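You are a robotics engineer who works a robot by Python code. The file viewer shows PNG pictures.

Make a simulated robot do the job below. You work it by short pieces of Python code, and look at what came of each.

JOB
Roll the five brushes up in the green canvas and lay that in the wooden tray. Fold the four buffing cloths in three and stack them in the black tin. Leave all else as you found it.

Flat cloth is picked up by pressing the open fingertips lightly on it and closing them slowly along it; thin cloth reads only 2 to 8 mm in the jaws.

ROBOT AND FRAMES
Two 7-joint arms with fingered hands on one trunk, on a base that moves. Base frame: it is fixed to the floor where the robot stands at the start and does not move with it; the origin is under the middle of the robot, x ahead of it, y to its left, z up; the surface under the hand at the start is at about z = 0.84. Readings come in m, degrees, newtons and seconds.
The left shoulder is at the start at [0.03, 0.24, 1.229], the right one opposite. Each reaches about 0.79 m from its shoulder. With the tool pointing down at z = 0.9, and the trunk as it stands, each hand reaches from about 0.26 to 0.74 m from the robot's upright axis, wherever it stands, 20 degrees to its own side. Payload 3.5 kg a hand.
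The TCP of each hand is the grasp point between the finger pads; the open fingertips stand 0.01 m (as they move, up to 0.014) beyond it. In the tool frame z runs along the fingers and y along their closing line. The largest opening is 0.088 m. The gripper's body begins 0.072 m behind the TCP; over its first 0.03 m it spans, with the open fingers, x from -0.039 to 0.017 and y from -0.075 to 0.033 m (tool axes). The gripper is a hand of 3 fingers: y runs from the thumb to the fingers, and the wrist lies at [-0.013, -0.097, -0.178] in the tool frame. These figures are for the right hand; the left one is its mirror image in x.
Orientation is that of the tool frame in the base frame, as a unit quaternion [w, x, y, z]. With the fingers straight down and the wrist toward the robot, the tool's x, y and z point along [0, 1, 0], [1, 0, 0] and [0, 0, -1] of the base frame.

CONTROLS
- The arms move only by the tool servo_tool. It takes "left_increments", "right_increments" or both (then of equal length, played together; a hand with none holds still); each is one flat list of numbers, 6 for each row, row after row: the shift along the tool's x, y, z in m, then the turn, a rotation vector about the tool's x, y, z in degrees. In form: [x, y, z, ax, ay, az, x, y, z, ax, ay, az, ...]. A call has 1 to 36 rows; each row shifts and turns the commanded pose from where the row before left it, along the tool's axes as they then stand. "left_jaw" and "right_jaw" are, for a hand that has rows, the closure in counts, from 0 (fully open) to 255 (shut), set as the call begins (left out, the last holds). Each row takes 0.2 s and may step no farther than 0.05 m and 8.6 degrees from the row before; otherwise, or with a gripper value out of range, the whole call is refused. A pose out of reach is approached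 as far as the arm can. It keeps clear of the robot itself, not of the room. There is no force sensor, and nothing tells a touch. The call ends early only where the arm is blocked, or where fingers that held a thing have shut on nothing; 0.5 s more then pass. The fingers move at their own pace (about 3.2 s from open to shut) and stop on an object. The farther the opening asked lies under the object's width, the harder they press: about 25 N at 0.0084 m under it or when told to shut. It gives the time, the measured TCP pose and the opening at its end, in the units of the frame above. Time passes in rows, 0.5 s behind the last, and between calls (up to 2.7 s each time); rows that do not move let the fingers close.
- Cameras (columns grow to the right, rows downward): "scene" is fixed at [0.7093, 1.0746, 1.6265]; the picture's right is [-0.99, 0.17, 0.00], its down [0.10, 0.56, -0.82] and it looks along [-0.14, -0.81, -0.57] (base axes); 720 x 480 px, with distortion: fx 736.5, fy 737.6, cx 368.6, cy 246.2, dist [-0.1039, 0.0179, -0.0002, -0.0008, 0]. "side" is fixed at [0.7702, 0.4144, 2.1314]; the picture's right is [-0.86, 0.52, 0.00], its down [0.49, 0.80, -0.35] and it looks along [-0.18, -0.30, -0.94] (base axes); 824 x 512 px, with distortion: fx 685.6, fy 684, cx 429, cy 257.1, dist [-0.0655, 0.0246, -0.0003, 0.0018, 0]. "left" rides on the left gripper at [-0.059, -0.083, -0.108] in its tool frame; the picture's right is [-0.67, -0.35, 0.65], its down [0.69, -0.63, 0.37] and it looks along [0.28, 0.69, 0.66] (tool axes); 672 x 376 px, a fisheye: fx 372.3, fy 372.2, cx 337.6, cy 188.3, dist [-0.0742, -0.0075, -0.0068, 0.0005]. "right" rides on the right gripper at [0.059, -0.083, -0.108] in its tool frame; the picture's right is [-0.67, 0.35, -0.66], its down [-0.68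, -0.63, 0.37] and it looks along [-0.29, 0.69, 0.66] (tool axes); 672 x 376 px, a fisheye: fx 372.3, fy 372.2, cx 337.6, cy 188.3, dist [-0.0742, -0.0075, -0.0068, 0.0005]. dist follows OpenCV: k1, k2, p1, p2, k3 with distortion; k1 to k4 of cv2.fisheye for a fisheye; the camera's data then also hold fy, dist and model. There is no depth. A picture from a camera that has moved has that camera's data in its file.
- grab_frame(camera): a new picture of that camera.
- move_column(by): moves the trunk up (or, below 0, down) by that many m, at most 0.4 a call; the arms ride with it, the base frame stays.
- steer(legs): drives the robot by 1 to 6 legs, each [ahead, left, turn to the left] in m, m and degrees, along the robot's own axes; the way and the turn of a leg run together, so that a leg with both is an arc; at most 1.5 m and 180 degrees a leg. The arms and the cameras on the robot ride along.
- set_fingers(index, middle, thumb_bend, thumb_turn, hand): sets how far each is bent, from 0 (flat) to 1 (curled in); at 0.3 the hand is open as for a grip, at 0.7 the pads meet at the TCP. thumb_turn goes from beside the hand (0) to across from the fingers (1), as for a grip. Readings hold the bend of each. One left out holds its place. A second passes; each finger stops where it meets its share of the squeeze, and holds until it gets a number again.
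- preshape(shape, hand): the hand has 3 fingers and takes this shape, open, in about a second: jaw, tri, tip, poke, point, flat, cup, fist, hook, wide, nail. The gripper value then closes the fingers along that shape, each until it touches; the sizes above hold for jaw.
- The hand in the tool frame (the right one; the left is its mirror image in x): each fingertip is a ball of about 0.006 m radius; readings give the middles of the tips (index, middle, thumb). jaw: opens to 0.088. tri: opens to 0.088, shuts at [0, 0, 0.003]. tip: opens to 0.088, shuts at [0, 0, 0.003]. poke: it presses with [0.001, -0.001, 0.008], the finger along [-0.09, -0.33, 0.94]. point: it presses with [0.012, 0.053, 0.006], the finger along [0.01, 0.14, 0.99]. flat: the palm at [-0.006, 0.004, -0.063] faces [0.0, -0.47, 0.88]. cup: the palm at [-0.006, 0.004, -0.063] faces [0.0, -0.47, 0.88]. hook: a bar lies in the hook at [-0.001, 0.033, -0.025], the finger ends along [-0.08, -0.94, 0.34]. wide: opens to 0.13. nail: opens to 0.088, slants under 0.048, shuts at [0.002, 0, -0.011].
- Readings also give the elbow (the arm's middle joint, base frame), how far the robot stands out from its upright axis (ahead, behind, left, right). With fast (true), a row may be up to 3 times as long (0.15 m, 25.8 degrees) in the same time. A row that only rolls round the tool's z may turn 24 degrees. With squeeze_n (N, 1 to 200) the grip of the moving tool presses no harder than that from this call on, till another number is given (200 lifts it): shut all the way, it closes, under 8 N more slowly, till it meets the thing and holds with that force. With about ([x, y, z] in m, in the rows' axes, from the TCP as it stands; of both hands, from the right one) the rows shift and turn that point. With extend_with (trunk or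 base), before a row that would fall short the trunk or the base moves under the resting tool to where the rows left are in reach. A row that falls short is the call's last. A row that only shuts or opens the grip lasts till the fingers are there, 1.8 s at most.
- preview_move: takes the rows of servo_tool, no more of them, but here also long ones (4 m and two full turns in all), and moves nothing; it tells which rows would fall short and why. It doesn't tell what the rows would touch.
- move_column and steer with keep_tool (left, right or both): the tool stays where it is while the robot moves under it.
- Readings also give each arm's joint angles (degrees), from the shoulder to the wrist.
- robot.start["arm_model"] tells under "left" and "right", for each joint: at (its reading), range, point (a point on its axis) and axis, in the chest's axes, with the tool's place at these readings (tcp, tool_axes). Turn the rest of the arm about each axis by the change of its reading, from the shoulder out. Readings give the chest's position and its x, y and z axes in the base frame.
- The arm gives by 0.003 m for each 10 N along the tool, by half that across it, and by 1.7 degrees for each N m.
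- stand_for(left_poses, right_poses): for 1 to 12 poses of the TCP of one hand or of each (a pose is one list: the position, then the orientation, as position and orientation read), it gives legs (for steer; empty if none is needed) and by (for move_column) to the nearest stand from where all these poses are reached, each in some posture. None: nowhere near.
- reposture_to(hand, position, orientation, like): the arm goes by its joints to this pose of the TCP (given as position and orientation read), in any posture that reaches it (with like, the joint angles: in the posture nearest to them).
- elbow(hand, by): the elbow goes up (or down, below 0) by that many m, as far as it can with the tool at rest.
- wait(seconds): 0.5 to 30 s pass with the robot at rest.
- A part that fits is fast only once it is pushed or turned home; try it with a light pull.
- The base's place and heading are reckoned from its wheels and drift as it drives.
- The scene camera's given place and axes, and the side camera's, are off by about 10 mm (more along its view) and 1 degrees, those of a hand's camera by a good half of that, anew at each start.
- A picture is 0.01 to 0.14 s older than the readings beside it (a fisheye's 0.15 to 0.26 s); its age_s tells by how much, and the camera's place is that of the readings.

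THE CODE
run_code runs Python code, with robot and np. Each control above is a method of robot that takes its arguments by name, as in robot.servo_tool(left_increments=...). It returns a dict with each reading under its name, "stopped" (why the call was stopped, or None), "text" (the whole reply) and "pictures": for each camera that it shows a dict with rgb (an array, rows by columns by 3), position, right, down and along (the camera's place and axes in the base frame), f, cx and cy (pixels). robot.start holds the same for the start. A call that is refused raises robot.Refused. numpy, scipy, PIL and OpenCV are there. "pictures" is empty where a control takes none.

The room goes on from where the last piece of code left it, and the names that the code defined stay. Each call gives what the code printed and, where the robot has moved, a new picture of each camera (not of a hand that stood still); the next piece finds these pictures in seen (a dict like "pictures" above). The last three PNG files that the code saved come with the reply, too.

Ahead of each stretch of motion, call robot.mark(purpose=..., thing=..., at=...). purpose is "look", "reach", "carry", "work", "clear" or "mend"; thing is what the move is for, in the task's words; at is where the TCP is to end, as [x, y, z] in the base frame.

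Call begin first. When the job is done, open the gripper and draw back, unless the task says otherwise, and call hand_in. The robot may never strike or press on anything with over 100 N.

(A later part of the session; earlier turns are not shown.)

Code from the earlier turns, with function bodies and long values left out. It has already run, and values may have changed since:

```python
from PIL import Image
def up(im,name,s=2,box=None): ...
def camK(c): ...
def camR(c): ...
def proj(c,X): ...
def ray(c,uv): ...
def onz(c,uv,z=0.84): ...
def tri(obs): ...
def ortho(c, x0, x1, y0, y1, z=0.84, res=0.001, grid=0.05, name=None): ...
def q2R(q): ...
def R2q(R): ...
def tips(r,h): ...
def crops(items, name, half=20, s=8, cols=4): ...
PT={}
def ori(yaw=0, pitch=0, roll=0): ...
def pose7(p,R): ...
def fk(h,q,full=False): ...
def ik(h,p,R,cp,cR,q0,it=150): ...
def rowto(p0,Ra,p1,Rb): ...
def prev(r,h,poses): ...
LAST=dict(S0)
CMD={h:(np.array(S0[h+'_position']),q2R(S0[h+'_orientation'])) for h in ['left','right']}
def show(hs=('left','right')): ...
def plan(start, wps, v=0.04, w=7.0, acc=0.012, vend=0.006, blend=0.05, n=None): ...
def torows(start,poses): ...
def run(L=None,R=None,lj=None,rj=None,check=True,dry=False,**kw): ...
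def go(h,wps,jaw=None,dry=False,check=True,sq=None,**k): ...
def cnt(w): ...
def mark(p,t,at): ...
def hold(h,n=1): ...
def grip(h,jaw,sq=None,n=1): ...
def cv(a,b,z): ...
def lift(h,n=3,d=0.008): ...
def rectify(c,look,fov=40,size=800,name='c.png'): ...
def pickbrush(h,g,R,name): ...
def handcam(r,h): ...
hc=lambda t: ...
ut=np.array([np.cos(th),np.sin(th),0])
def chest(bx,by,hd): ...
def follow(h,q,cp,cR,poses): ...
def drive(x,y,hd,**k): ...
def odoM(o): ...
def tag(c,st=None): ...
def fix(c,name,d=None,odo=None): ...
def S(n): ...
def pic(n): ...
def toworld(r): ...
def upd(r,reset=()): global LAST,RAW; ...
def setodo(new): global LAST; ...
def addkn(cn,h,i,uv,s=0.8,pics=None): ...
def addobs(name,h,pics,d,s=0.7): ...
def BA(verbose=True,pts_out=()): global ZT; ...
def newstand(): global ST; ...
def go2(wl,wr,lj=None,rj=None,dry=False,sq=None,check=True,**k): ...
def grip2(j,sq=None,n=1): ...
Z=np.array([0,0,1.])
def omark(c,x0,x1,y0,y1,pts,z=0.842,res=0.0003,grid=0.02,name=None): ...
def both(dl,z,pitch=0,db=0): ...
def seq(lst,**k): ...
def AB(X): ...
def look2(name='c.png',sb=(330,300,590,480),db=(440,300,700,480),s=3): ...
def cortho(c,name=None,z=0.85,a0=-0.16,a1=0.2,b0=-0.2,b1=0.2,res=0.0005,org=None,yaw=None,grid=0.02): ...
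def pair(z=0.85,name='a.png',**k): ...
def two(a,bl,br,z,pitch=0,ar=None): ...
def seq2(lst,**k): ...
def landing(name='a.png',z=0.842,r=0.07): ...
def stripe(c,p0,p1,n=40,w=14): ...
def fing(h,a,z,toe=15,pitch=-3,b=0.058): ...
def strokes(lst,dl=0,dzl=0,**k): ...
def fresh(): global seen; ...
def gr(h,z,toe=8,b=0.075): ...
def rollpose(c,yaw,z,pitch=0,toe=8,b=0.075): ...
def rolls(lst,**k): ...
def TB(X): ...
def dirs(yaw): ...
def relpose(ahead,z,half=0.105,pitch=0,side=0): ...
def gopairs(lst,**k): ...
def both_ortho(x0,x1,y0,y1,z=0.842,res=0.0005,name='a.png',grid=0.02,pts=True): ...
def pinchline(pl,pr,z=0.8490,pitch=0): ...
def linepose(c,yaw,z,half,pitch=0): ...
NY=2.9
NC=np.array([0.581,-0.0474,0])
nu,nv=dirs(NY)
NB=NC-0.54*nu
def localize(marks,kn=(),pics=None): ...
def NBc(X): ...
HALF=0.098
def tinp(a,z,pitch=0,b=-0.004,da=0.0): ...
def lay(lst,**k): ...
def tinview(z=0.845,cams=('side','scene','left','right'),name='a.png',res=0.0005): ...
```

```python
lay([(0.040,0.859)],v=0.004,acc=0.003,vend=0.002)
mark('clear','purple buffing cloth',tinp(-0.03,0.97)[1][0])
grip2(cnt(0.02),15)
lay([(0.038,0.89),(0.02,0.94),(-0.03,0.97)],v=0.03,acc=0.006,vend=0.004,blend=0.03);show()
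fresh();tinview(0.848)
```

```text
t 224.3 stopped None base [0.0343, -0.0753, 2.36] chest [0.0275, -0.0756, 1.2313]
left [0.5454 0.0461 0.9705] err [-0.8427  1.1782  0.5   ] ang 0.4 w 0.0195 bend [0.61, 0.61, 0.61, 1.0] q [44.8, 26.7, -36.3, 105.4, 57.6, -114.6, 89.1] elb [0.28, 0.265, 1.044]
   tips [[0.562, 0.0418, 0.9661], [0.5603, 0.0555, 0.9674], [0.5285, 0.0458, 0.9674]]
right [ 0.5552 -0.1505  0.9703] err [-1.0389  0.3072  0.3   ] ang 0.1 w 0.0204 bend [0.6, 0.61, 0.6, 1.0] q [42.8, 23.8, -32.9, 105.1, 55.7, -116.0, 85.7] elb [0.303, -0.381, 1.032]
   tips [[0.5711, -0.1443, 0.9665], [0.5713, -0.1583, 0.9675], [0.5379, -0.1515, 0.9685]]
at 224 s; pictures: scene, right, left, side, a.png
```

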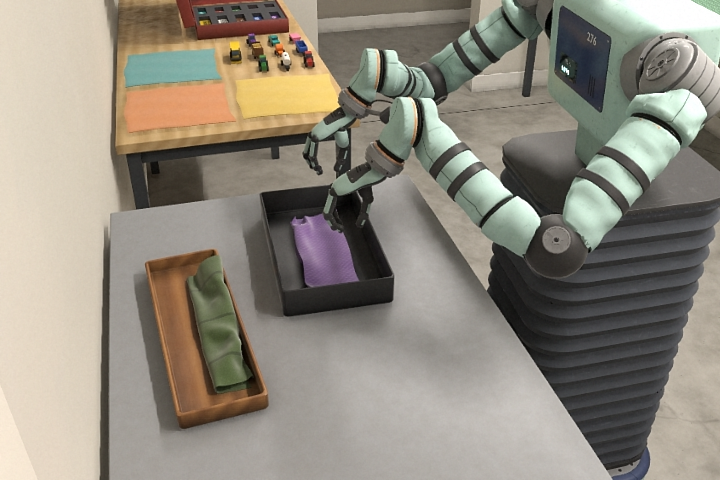

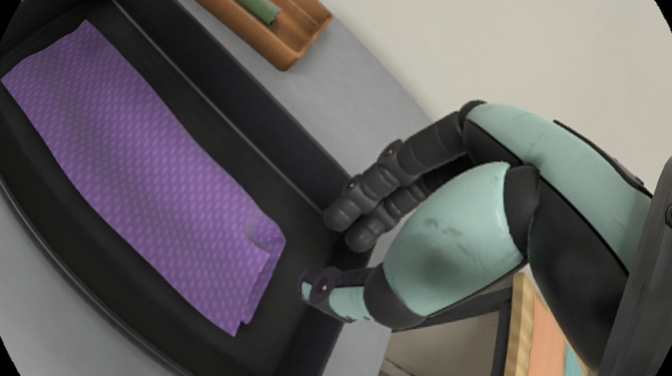

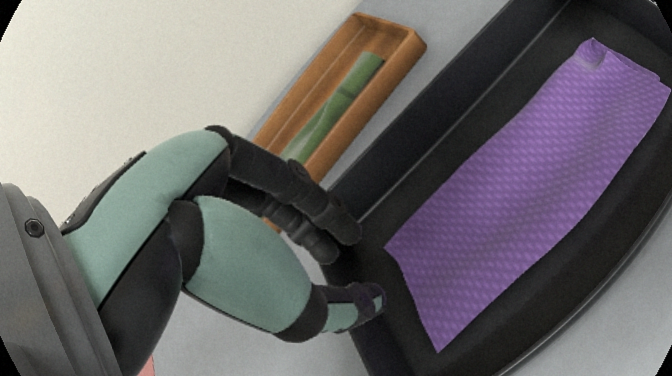

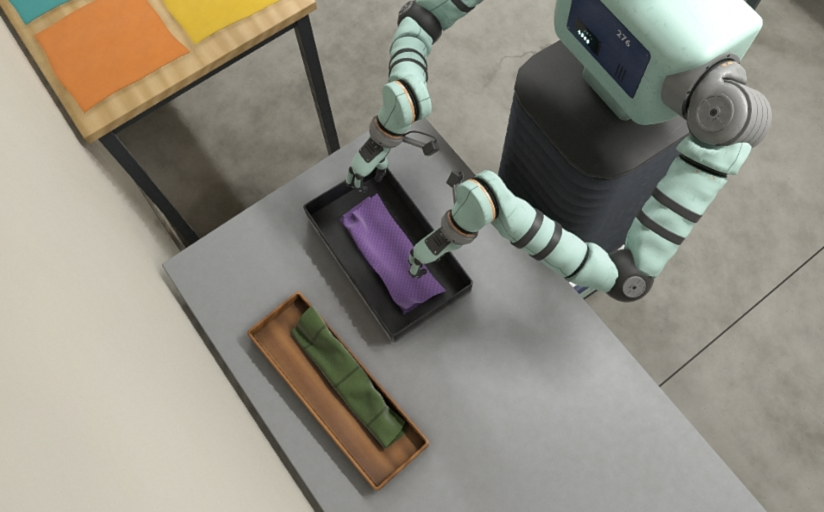

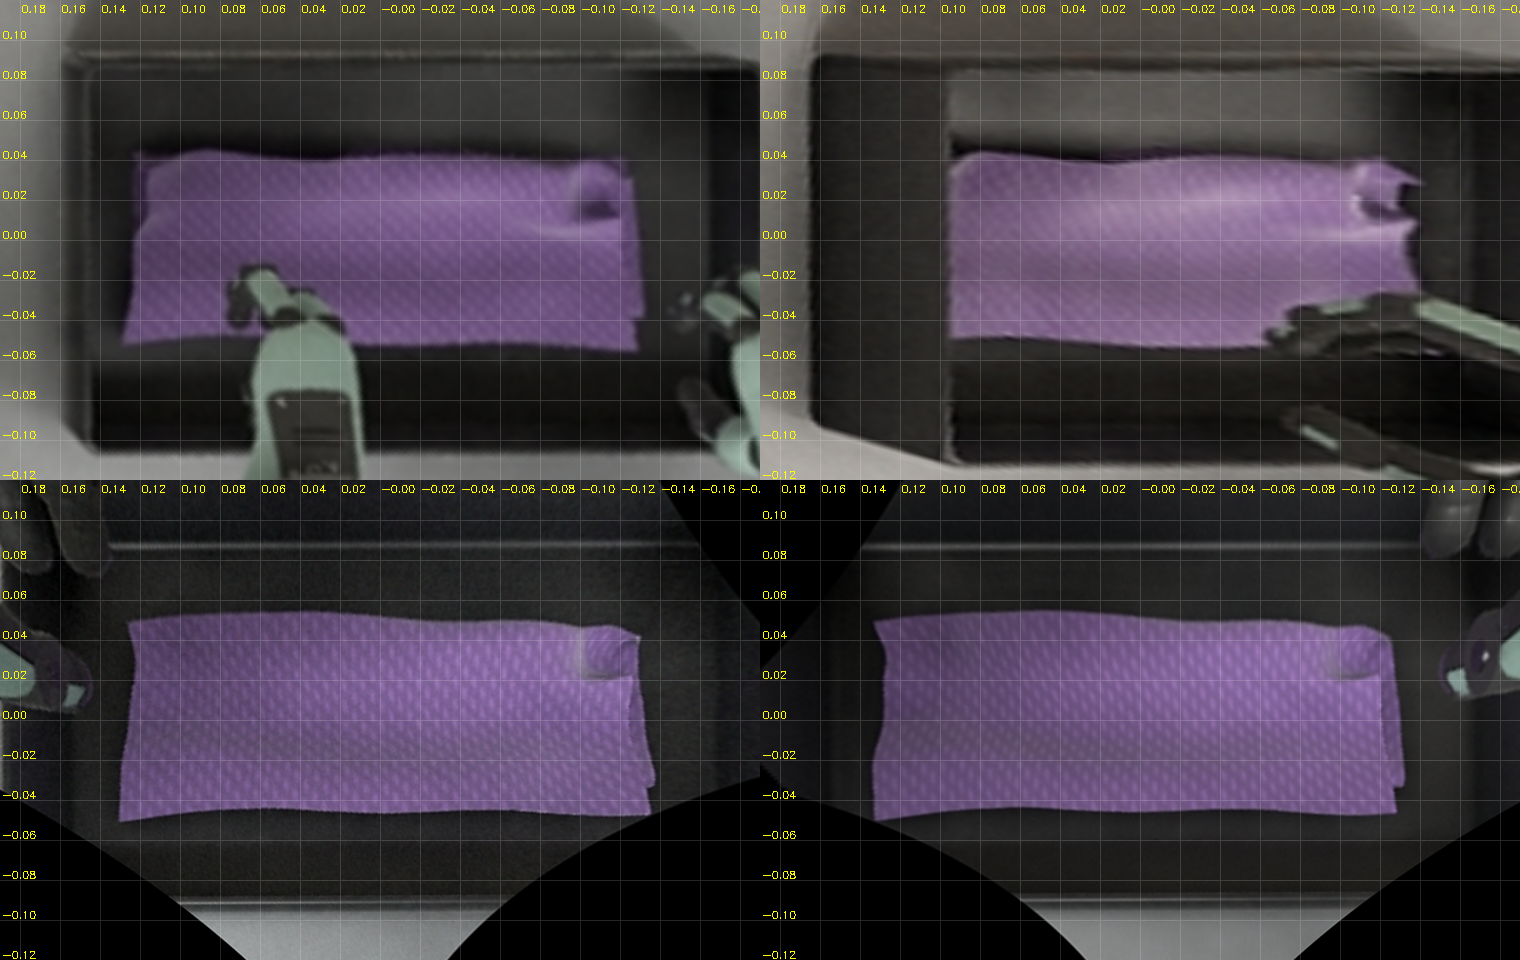

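```python
fresh()
show()
from PIL import Image
Image.fromarray(seen['side']['rgb']).save('/tmp/a.png')
Image.fromarray(seen['scene']['rgb']).save('/tmp/b.png')
Image.fromarray(np.vstack([seen['left']['rgb'],seen['right']['rgb']])).save('/tmp/c.png')
```

```text
t 224.3 stopped None base [0.0343, -0.0753, 2.36] chest [0.0275, -0.0756, 1.2313]
left [0.5454 0.0461 0.9705] err [-0.8427  1.1782  0.5   ] ang 0.4 w 0.0195 bend [0.61, 0.61, 0.61, 1.0] q [44.8, 26.7, -36.3, 105.4, 57.6, -114.6, 89.1] elb [0.28, 0.265, 1.044]
   tips [[0.562, 0.0418, 0.9661], [0.5603, 0.0555, 0.9674], [0.5285, 0.0458, 0.9674]]
right [ 0.5552 -0.1505  0.9703] err [-1.0389  0.3072  0.3   ] ang 0.1 w 0.0204 bend [0.6, 0.61, 0.6, 1.0] q [42.8, 23.8, -32.9, 105.1, 55.7, -116.0, 85.7] elb [0.303, -0.381, 1.032]
   tips [[0.5711, -0.1443, 0.9665], [0.5713, -0.1583, 0.9675], [0.5379, -0.1515, 0.9685]]
at 224 s; pictures: a.png, b.png, c.png
```

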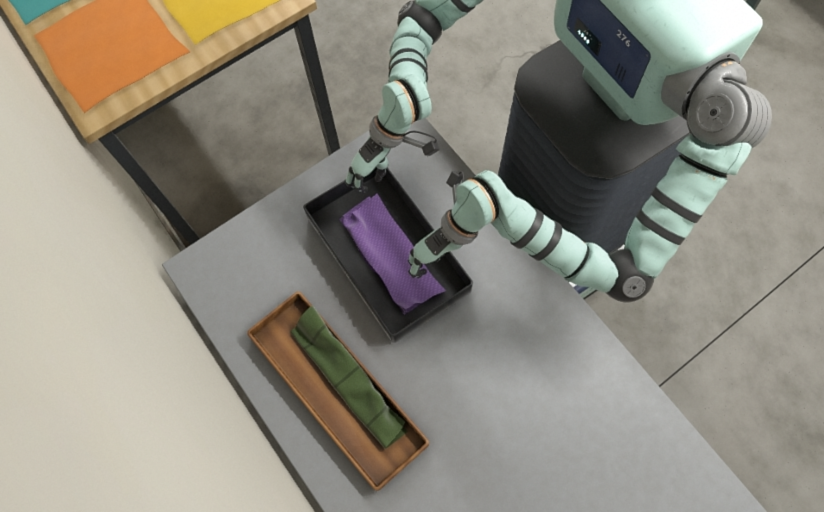

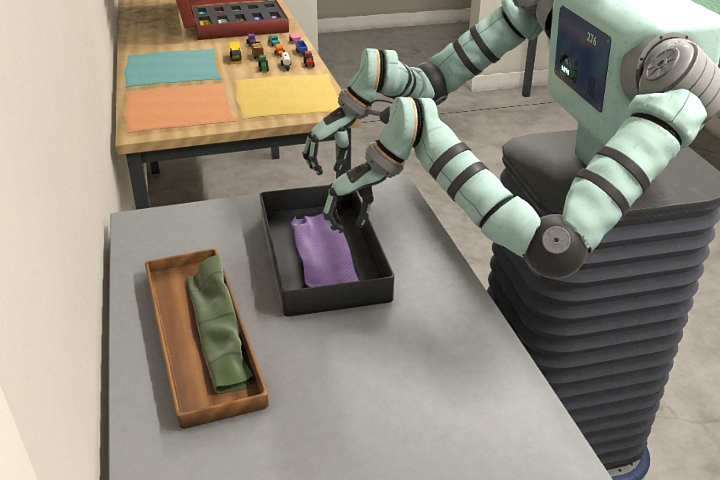

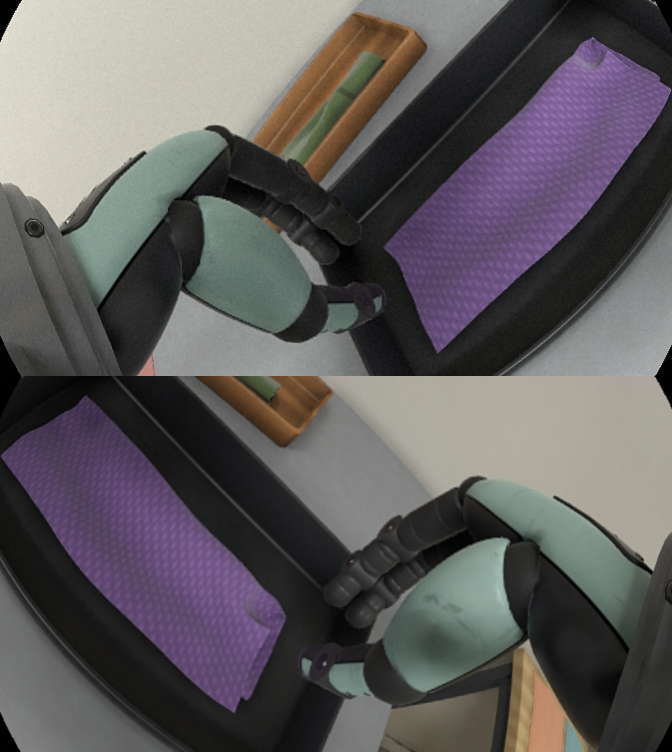

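```python
u,v=dirs(4.8)
cen=np.array([0.673,0.70,0]);b=cen-0.632*u
print(b,b@ut)
mark('reach','salmon buffing cloth',[0.55,0.79,0.97])
newstand();r=drive(b[0],b[1],4.8);show()
fresh();both_ortho(0.50,0.92,0.52,0.92,res=0.0006)
Image.fromarray(np.vstack([seen['left']['rgb'],seen['right']['rgb']])).save('c.png')
```

```text
[0.0432 0.6471 0.    ] 0.10615767484529676
t 228.4 stopped None base [0.0437, 0.6366, 5.36] chest [0.0336, 0.6325, 1.2313]
left [0.5453 0.7791 0.9699] err [0. 0. 0.] ang 0.0 w 0.0195 bend [0.61, 0.61, 0.61, 1.0] q [44.8, 26.7, -36.4, 105.3, 57.5, -114.4, 89.0] elb [0.269, 0.986, 1.044]
   tips [[0.562, 0.7755, 0.9654], [0.5597, 0.7892, 0.9667], [0.5283, 0.7779, 0.9669]]
right [0.5648 0.5838 0.9698] err [0. 0. 0.] ang 0.0 w 0.0204 bend [0.6, 0.61, 0.6, 1.0] q [42.9, 23.7, -32.9, 104.9, 55.7, -115.9, 85.6] elb [0.323, 0.343, 1.032]
   tips [[0.5804, 0.5907, 0.966], [0.5813, 0.5768, 0.967], [0.5476, 0.582, 0.968]]
at 228 s; pictures: scene, right, left, side, a.png, c.png
```

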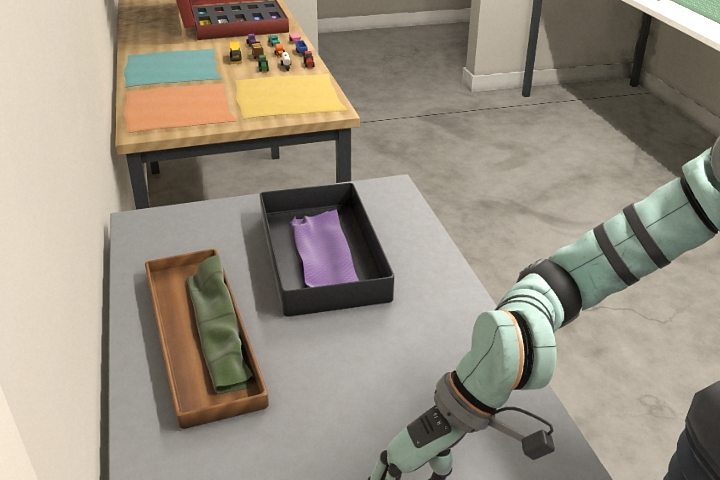

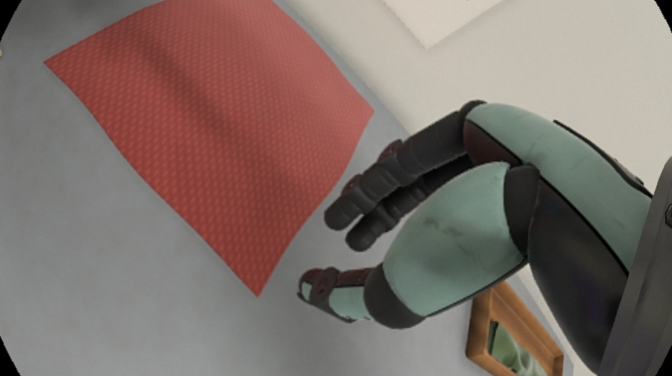

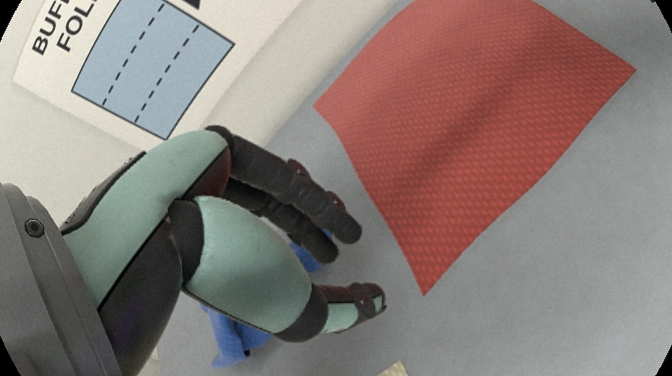

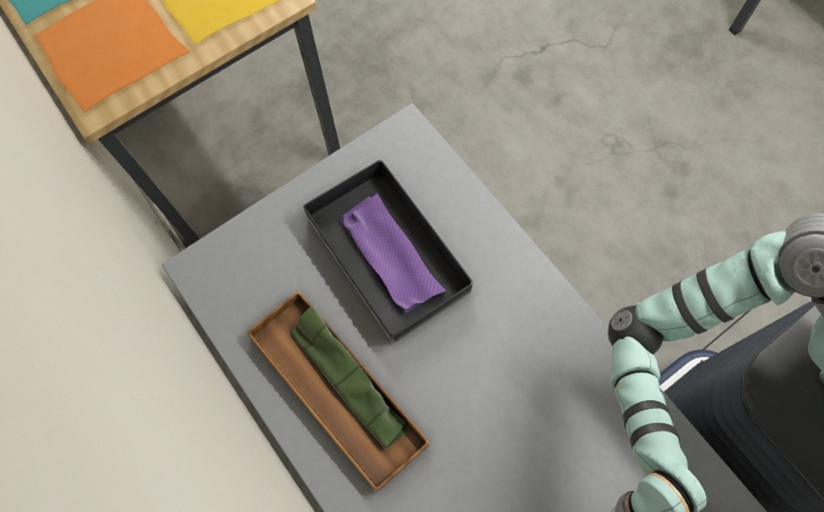

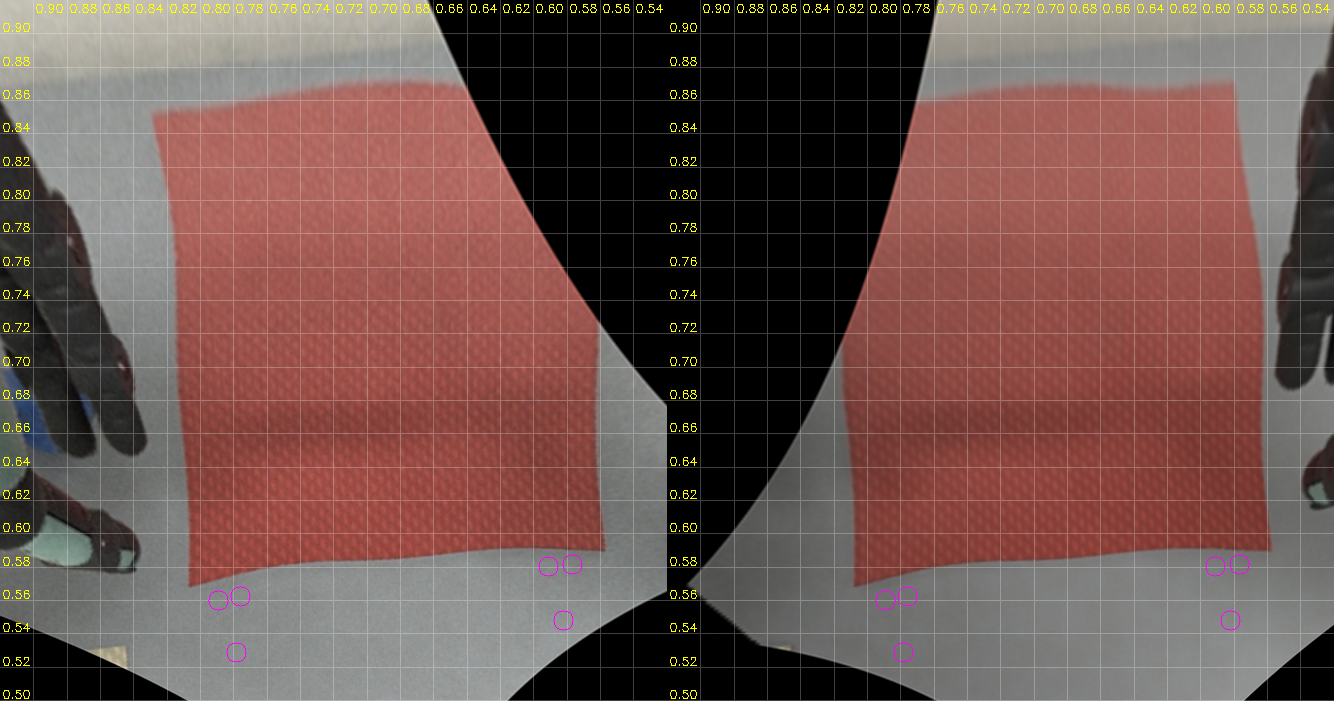

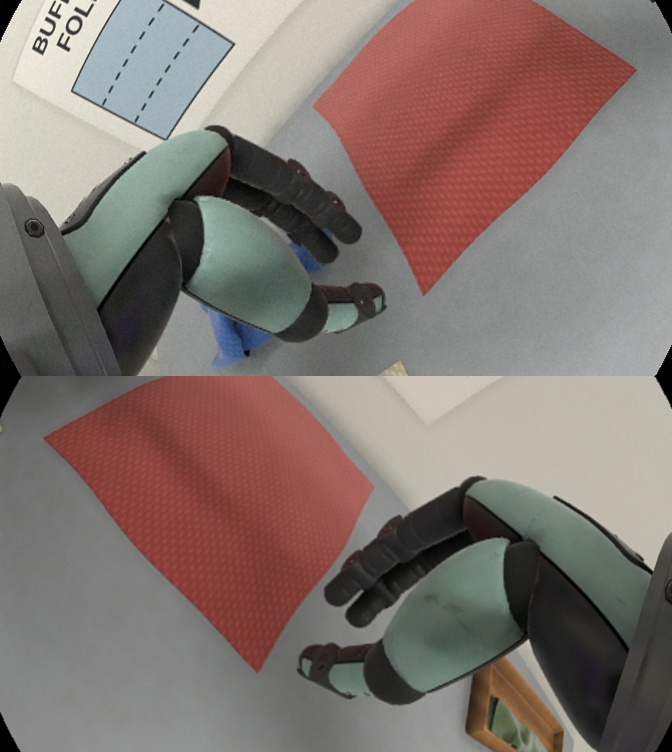

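```python
def pinchline(pl,pr,z=0.8490,pitch=0,jaw=None):
    yaw=np.degrees(np.arctan2(-(pl[0]-pr[0]),pl[1]-pr[1]));R=ori(yaw,pitch)
    pl=np.array([pl[0],pl[1],0]);pr=np.array([pr[0],pr[1],0]);hi=CMD['left'][0][2]>0.91
    w=lambda p:([(p+0.90*Z,R)] if hi else [])+[(p+0.862*Z,R)]
    a=plan(CMD['left'],w(pl),v=0.03,acc=0.008,vend=0.006,blend=0.02);n=len(a)
    b=plan(CMD['right'],w(pr),v=0.03,acc=0.008,vend=0.006,blend=0.02,n=n)
    for zz in [0.856,0.8518,z]: a.append((pl+zz*Z,R));b.append((pr+zz*Z,R))
    run(L=a,R=b,lj=jaw,rj=jaw);show();return yaw
pl=np.array([0.660,0.787]);pr=np.array([0.677,0.587])
mark('reach','salmon buffing cloth',[pl[0],pl[1],0.849])
yw=pinchline(pl,pr,jaw=cnt(0.034));print(yw)
landing()
```

```text
t 231.0 stopped None base [0.0437, 0.6366, 5.36] chest [0.0334, 0.6342, 1.2315]
left [0.6604 0.7878 0.8507] err [0.38 0.81 1.7 ] ang 0.2 w 0.0328 bend [0.55, 0.55, 0.56, 1.0] q [54.4, 17.0, -43.7, 57.1, 40.0, -68.8, 63.7] elb [0.307, 0.926, 1.065]
   tips [[0.6826, 0.7843, 0.8469], [0.6828, 0.7998, 0.8484], [0.6373, 0.7857, 0.8477]]
right [0.6767 0.5888 0.8508] err [-0.33  1.81  1.8 ] ang 0.3 w 0.0336 bend [0.54, 0.54, 0.55, 1.0] q [52.3, 17.0, -40.2, 59.0, 38.3, -70.9, 63.3] elb [0.351, 0.394, 1.057]
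   tips [[0.6992, 0.596, 0.8462], [0.7005, 0.5813, 0.8475], [0.6527, 0.5873, 0.849]]
4.85846291903429
at 231 s; pictures: scene, right, left, side, a.png
```

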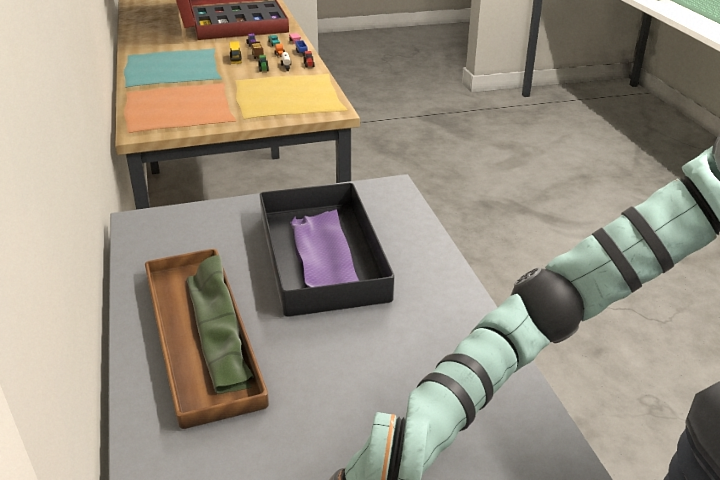

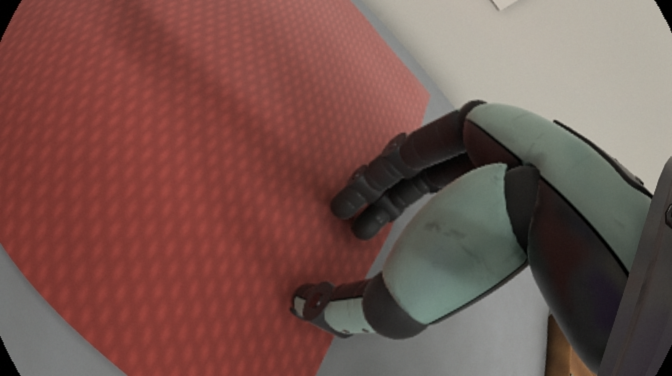

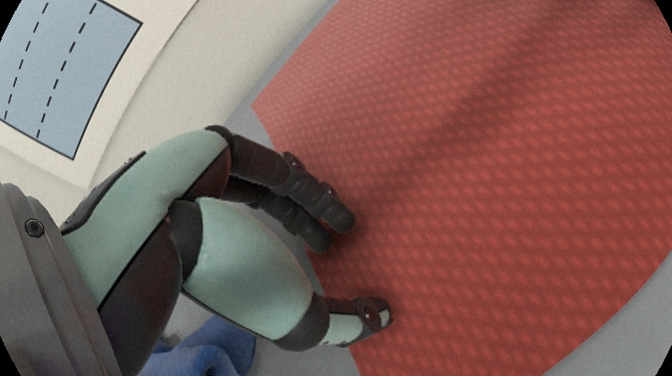

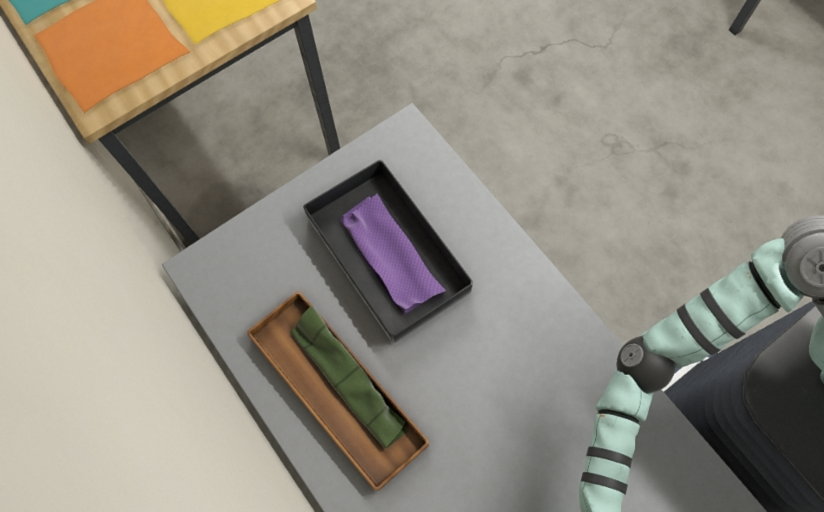

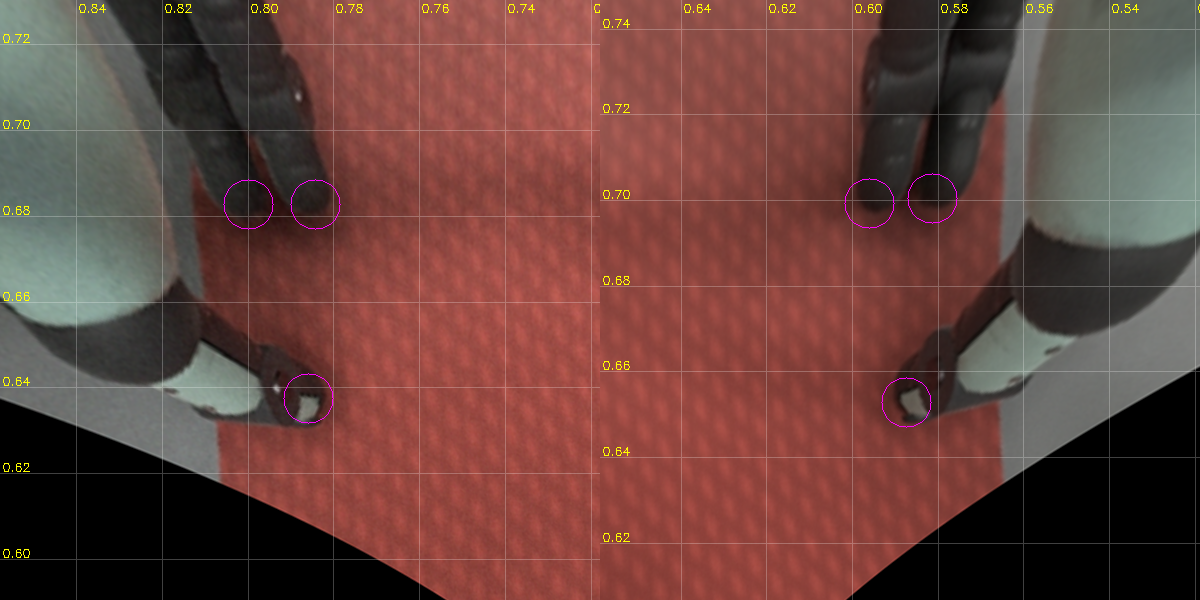

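```python
mark('work','salmon buffing cloth',CMD['left'][0])
grip2(255,6,n=14);show();landing()
```

```text
t 235.8 stopped None base [0.0437, 0.6366, 5.36] chest [0.032, 0.634, 1.2314]
left [0.6599 0.7876 0.8513] err [-0.13  0.61  2.3 ] ang 0.0 w 0.0 bend [0.7, 0.7, 0.7, 1.0] q [54.6, 16.9, -43.7, 56.8, 40.2, -68.7, 63.6] elb [0.308, 0.925, 1.065]
   tips [[0.6634, 0.7839, 0.848], [0.6634, 0.7966, 0.8467], [0.6508, 0.7879, 0.8481]]
right [0.6761 0.5887 0.8512] err [-0.93  1.72  2.2 ] ang 0.3 w 0.0 bend [0.7, 0.71, 0.7, 1.0] q [52.4, 17.0, -40.1, 58.7, 38.4, -70.9, 63.1] elb [0.351, 0.395, 1.057]
   tips [[0.6786, 0.5938, 0.8478], [0.6792, 0.5801, 0.8472], [0.6665, 0.5871, 0.8479]]
at 236 s; pictures: scene, right, left, side, a.png
```

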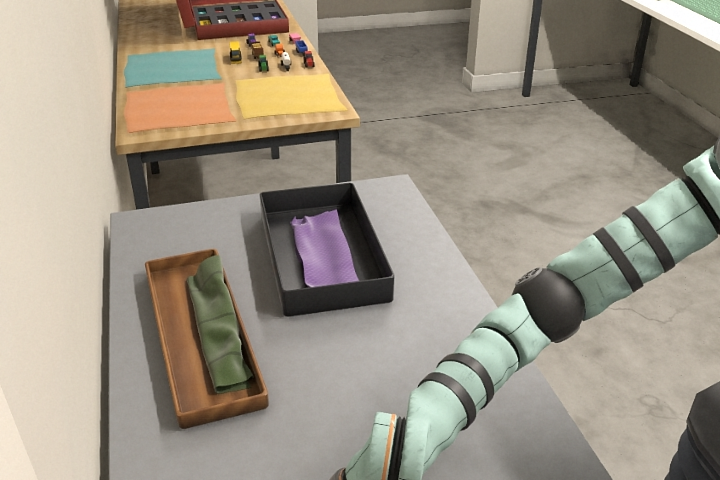

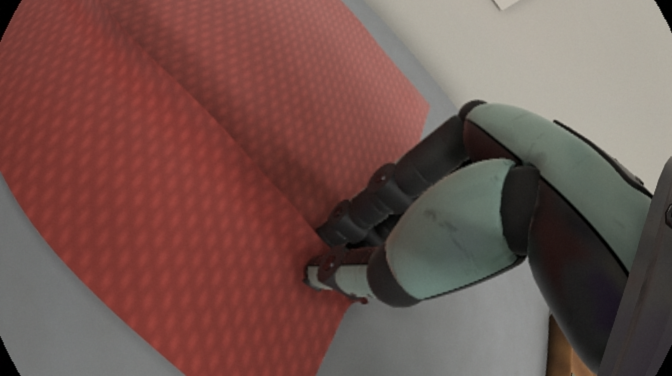

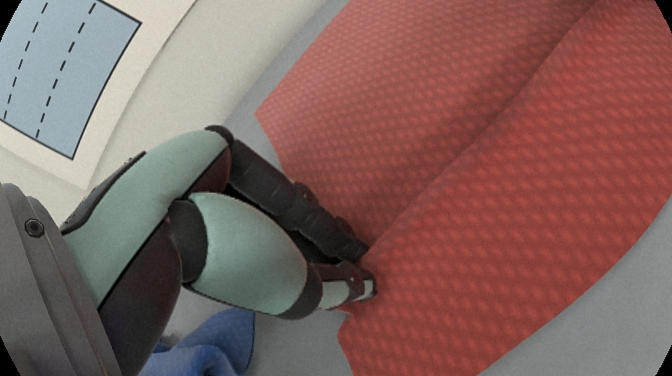

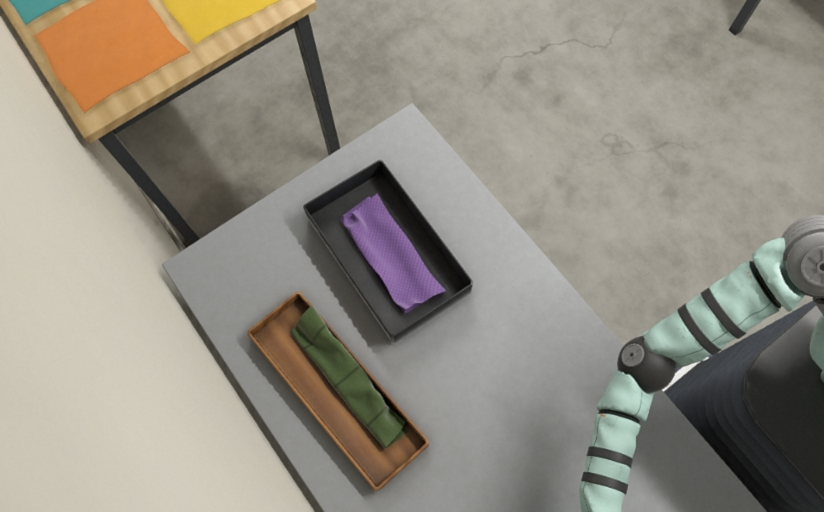

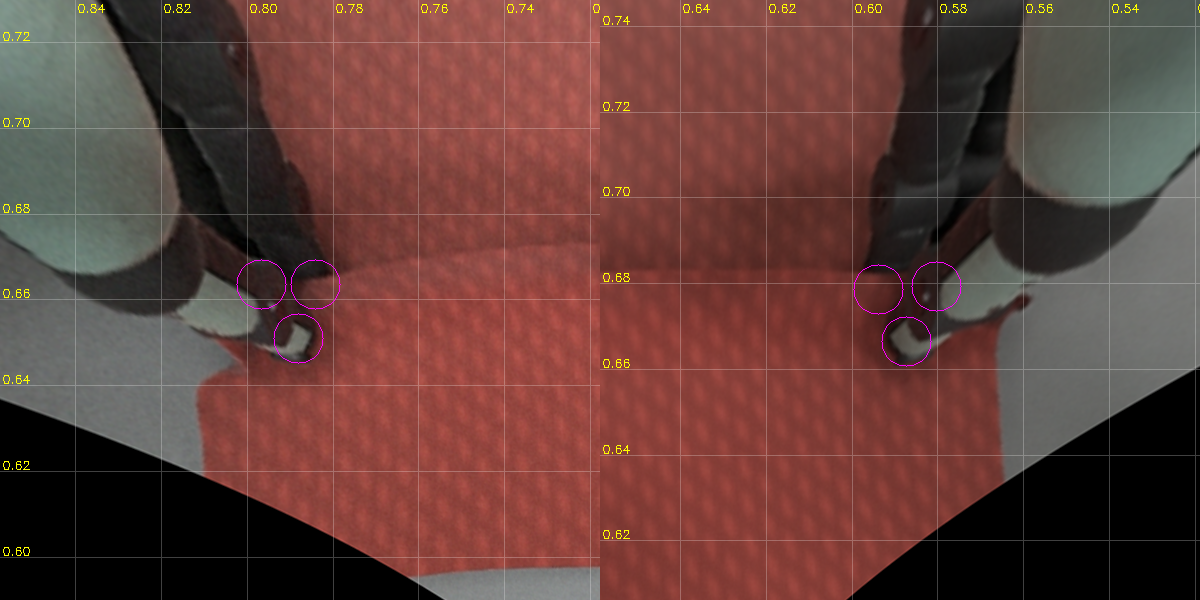

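```python
HALF=np.linalg.norm(pl-pr)/2;c0=np.r_[(pl+pr)/2,0];uu,_=dirs(yw);print(HALF)
mark('carry','salmon buffing cloth',relpose(0.50,1.10,HALF)[0][0])
gopairs([linepose(c0,yw,0.865,HALF),linepose(c0+0.01*uu,yw,0.93,HALF+0.001),relpose(0.50,1.10,HALF+0.002)],lj=255,rj=255,sq=15,v=0.025,acc=0.004,vend=0.002,blend=0.04);show()
```

```text
0.10036059983878139
t 240.0 stopped None base [0.0437, 0.6366, 5.36] chest [0.0336, 0.6344, 1.2316]
left [0.5324 0.7868 1.1001] err [0.4081 1.6104 0.1   ] ang 0.2 w 0.0 bend [0.71, 0.7, 0.7, 1.0] q [59.0, 31.3, -30.4, 111.7, 88.6, -140.8, 108.4] elb [0.314, 0.995, 1.115]
   tips [[0.5335, 0.7814, 1.0974], [0.536, 0.7973, 1.0957], [0.5239, 0.7856, 1.0975]]
right [0.5506 0.5835 1.1008] err [-0.4755  2.1164  0.8   ] ang 0.1 w 0.0 bend [0.7, 0.72, 0.7, 1.0] q [59.2, 29.5, -30.1, 111.2, 89.1, -143.3, 110.0] elb [0.378, 0.341, 1.113]
   tips [[0.5519, 0.5897, 1.098], [0.5515, 0.5754, 1.0981], [0.5423, 0.584, 1.0958]]
at 240 s; pictures: scene, right, left, side
```

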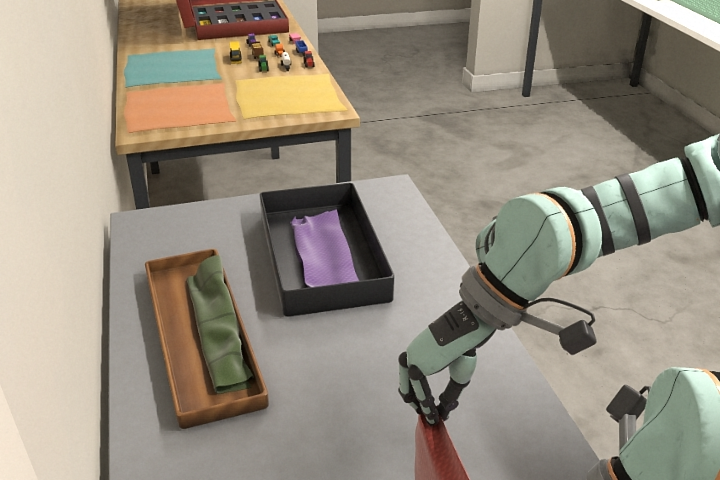

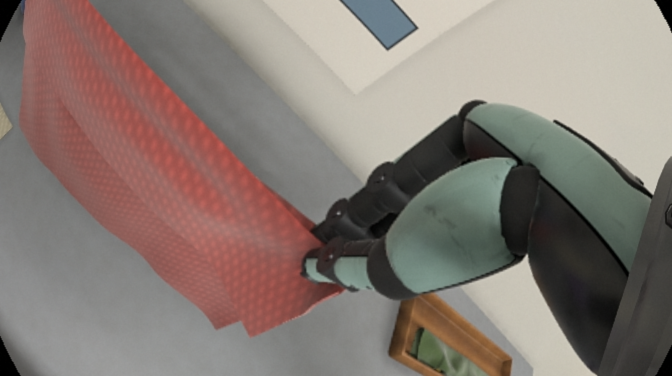

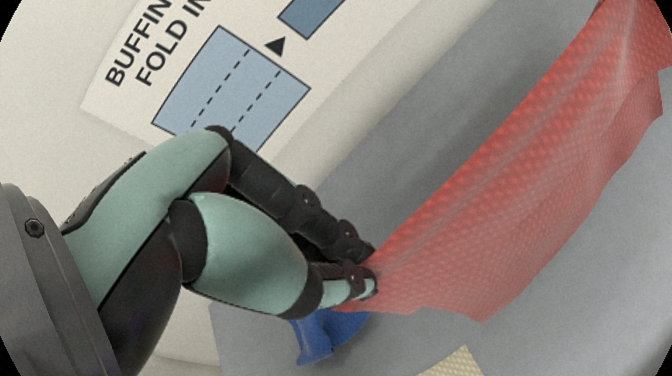

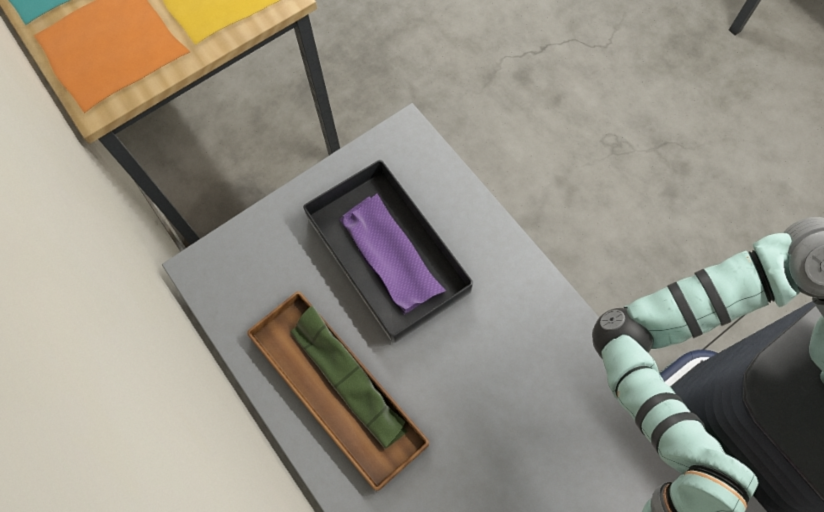

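```python
mark('carry','salmon buffing cloth',[0.535,0.05,1.10])
newstand();r=drive(NB[0],NB[1],NY);show();fresh()
its=[]
for h in ['left','right']:
    c=S('scene');tp=proj(c,tips(LAST,h));its.append((c,tp.mean(0),'scene '+h,tp))
    c=S('side');tp=proj(c,tips(LAST,h));its.append((c,tp.mean(0),'side '+h,tp))
c=S('right');its.append((c,proj(c,PT['tab_fr'])[0],'tab_fr'))
crops(its,'a.png',half=24,s=8,cols=3)
tinview(0.897,name='b.png')
```

```text
t 244.0 stopped None base [0.0415, -0.0731, 3.36] chest [0.0331, -0.0712, 1.2316]
left [0.5362 0.0648 1.1   ] err [0. 0. 0.] ang 0.0 w 0.0 bend [0.71, 0.7, 0.7, 1.0] q [59.0, 31.4, -30.5, 111.8, 88.8, -140.9, 108.6] elb [0.325, 0.278, 1.116]
   tips [[0.5371, 0.0594, 1.0973], [0.5401, 0.0752, 1.0956], [0.5277, 0.0639, 1.0974]]
right [ 0.5482 -0.1388  1.1006] err [0. 0. 0.] ang 0.0 w 0.0 bend [0.7, 0.72, 0.7, 1.0] q [59.2, 29.5, -30.2, 111.2, 89.0, -143.2, 110.0] elb [0.367, -0.377, 1.113]
   tips [[0.5497, -0.1327, 1.0978], [0.5488, -0.147, 1.0979], [0.5397, -0.1358, 1.0967]]
at 244 s; pictures: scene, right, left, side, a.png, b.png
```

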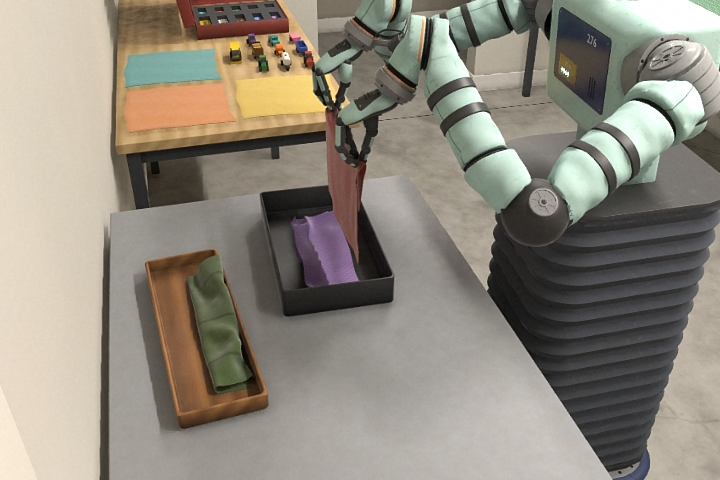

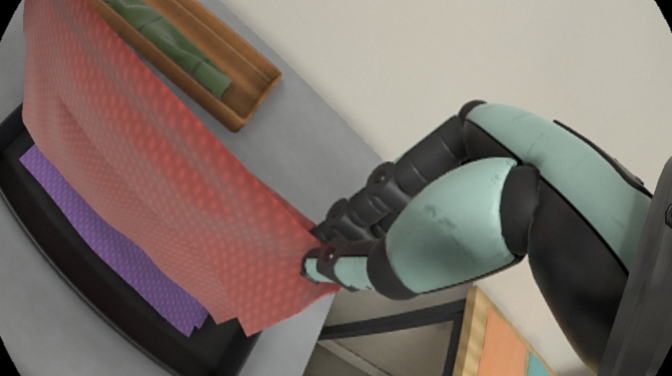

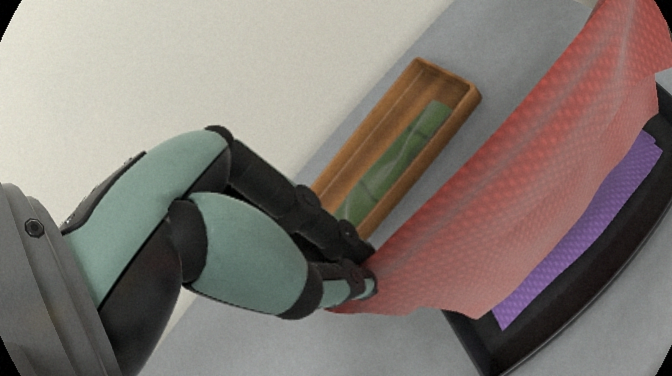

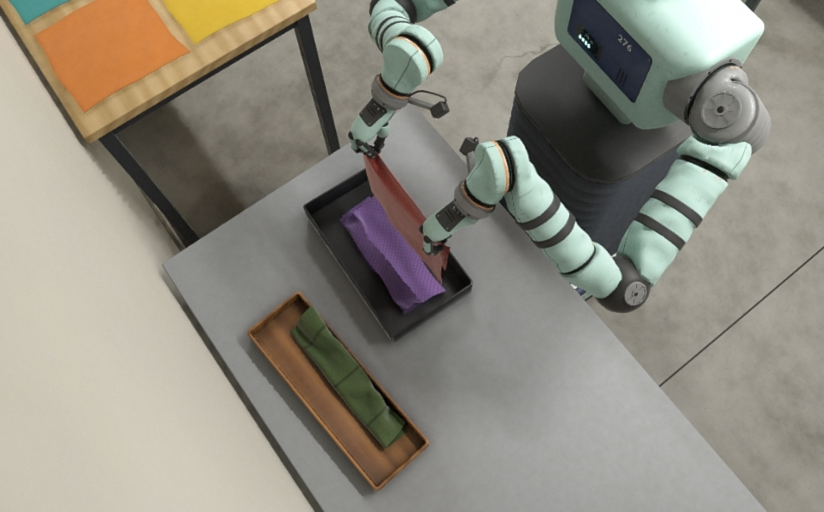

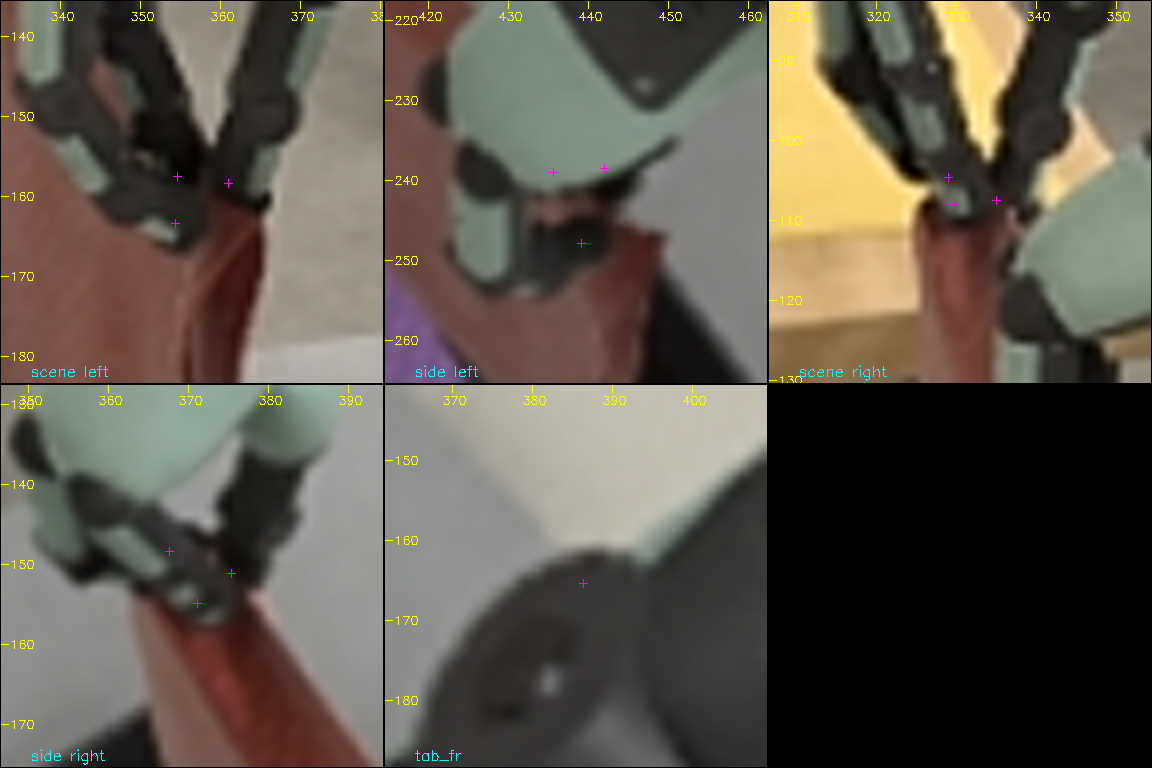

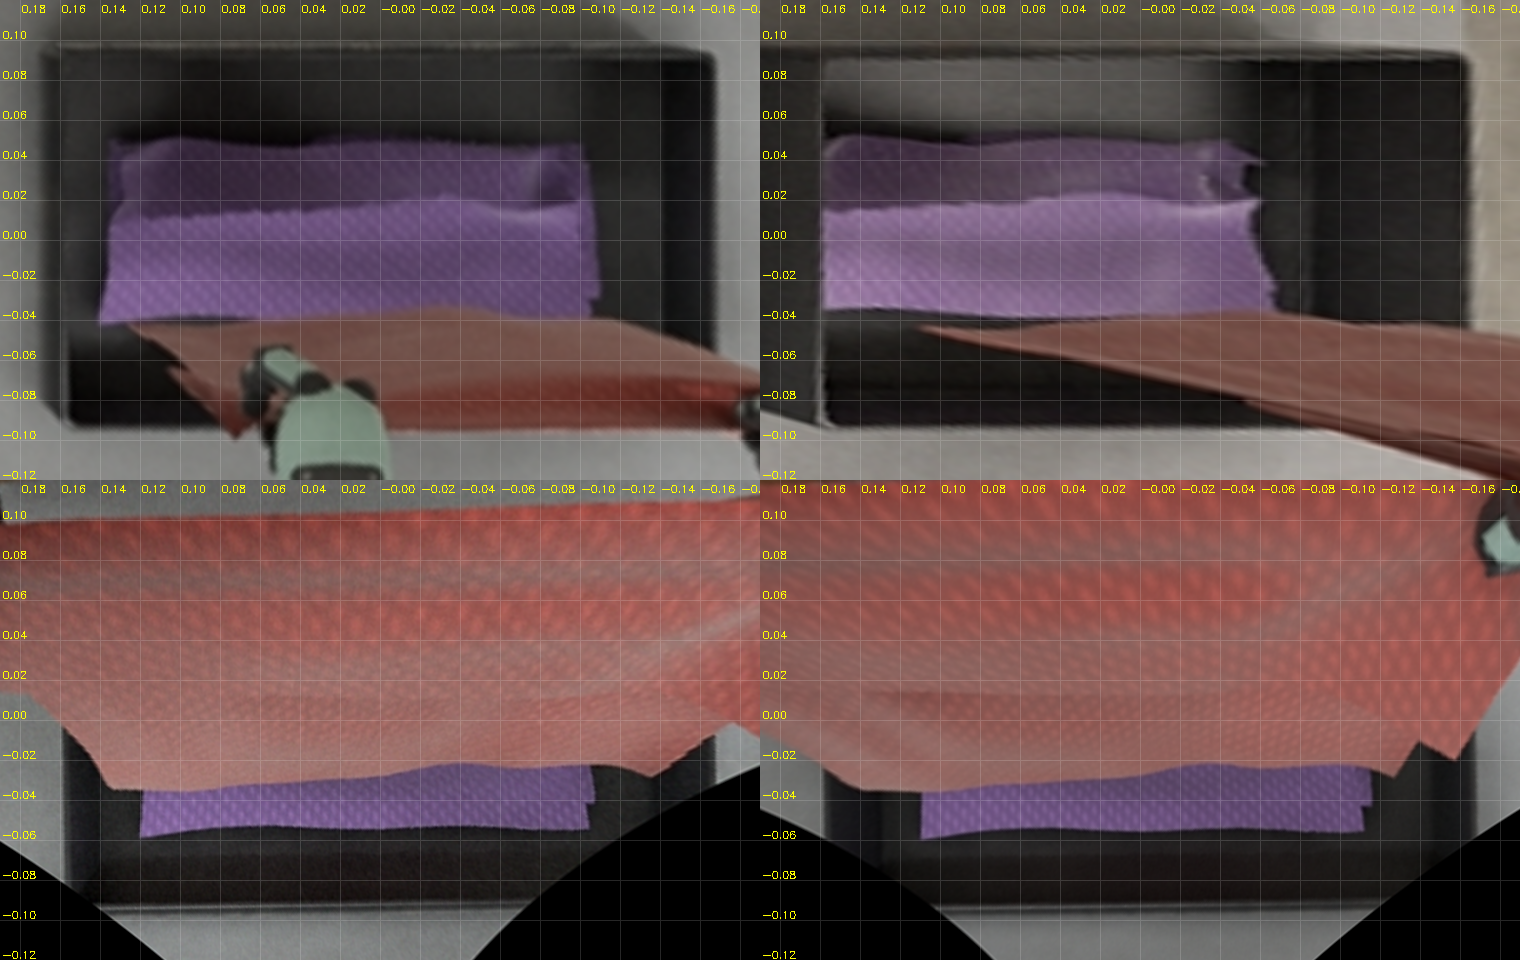

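```python
L_,R_,Sc,Sd=S('left'),S('right'),S('scene'),S('side')
crops([(L_,(481,321),'L'),(L_,(655,110),'L'),(R_,(230,328),'R'),(R_,(25,125),'R'),(Sc,(357,262),'sc'),(Sd,(444,280),'sd')],'a.png',half=24,s=8,cols=3)
```

```text
at 244 s; pictures: a.png
```

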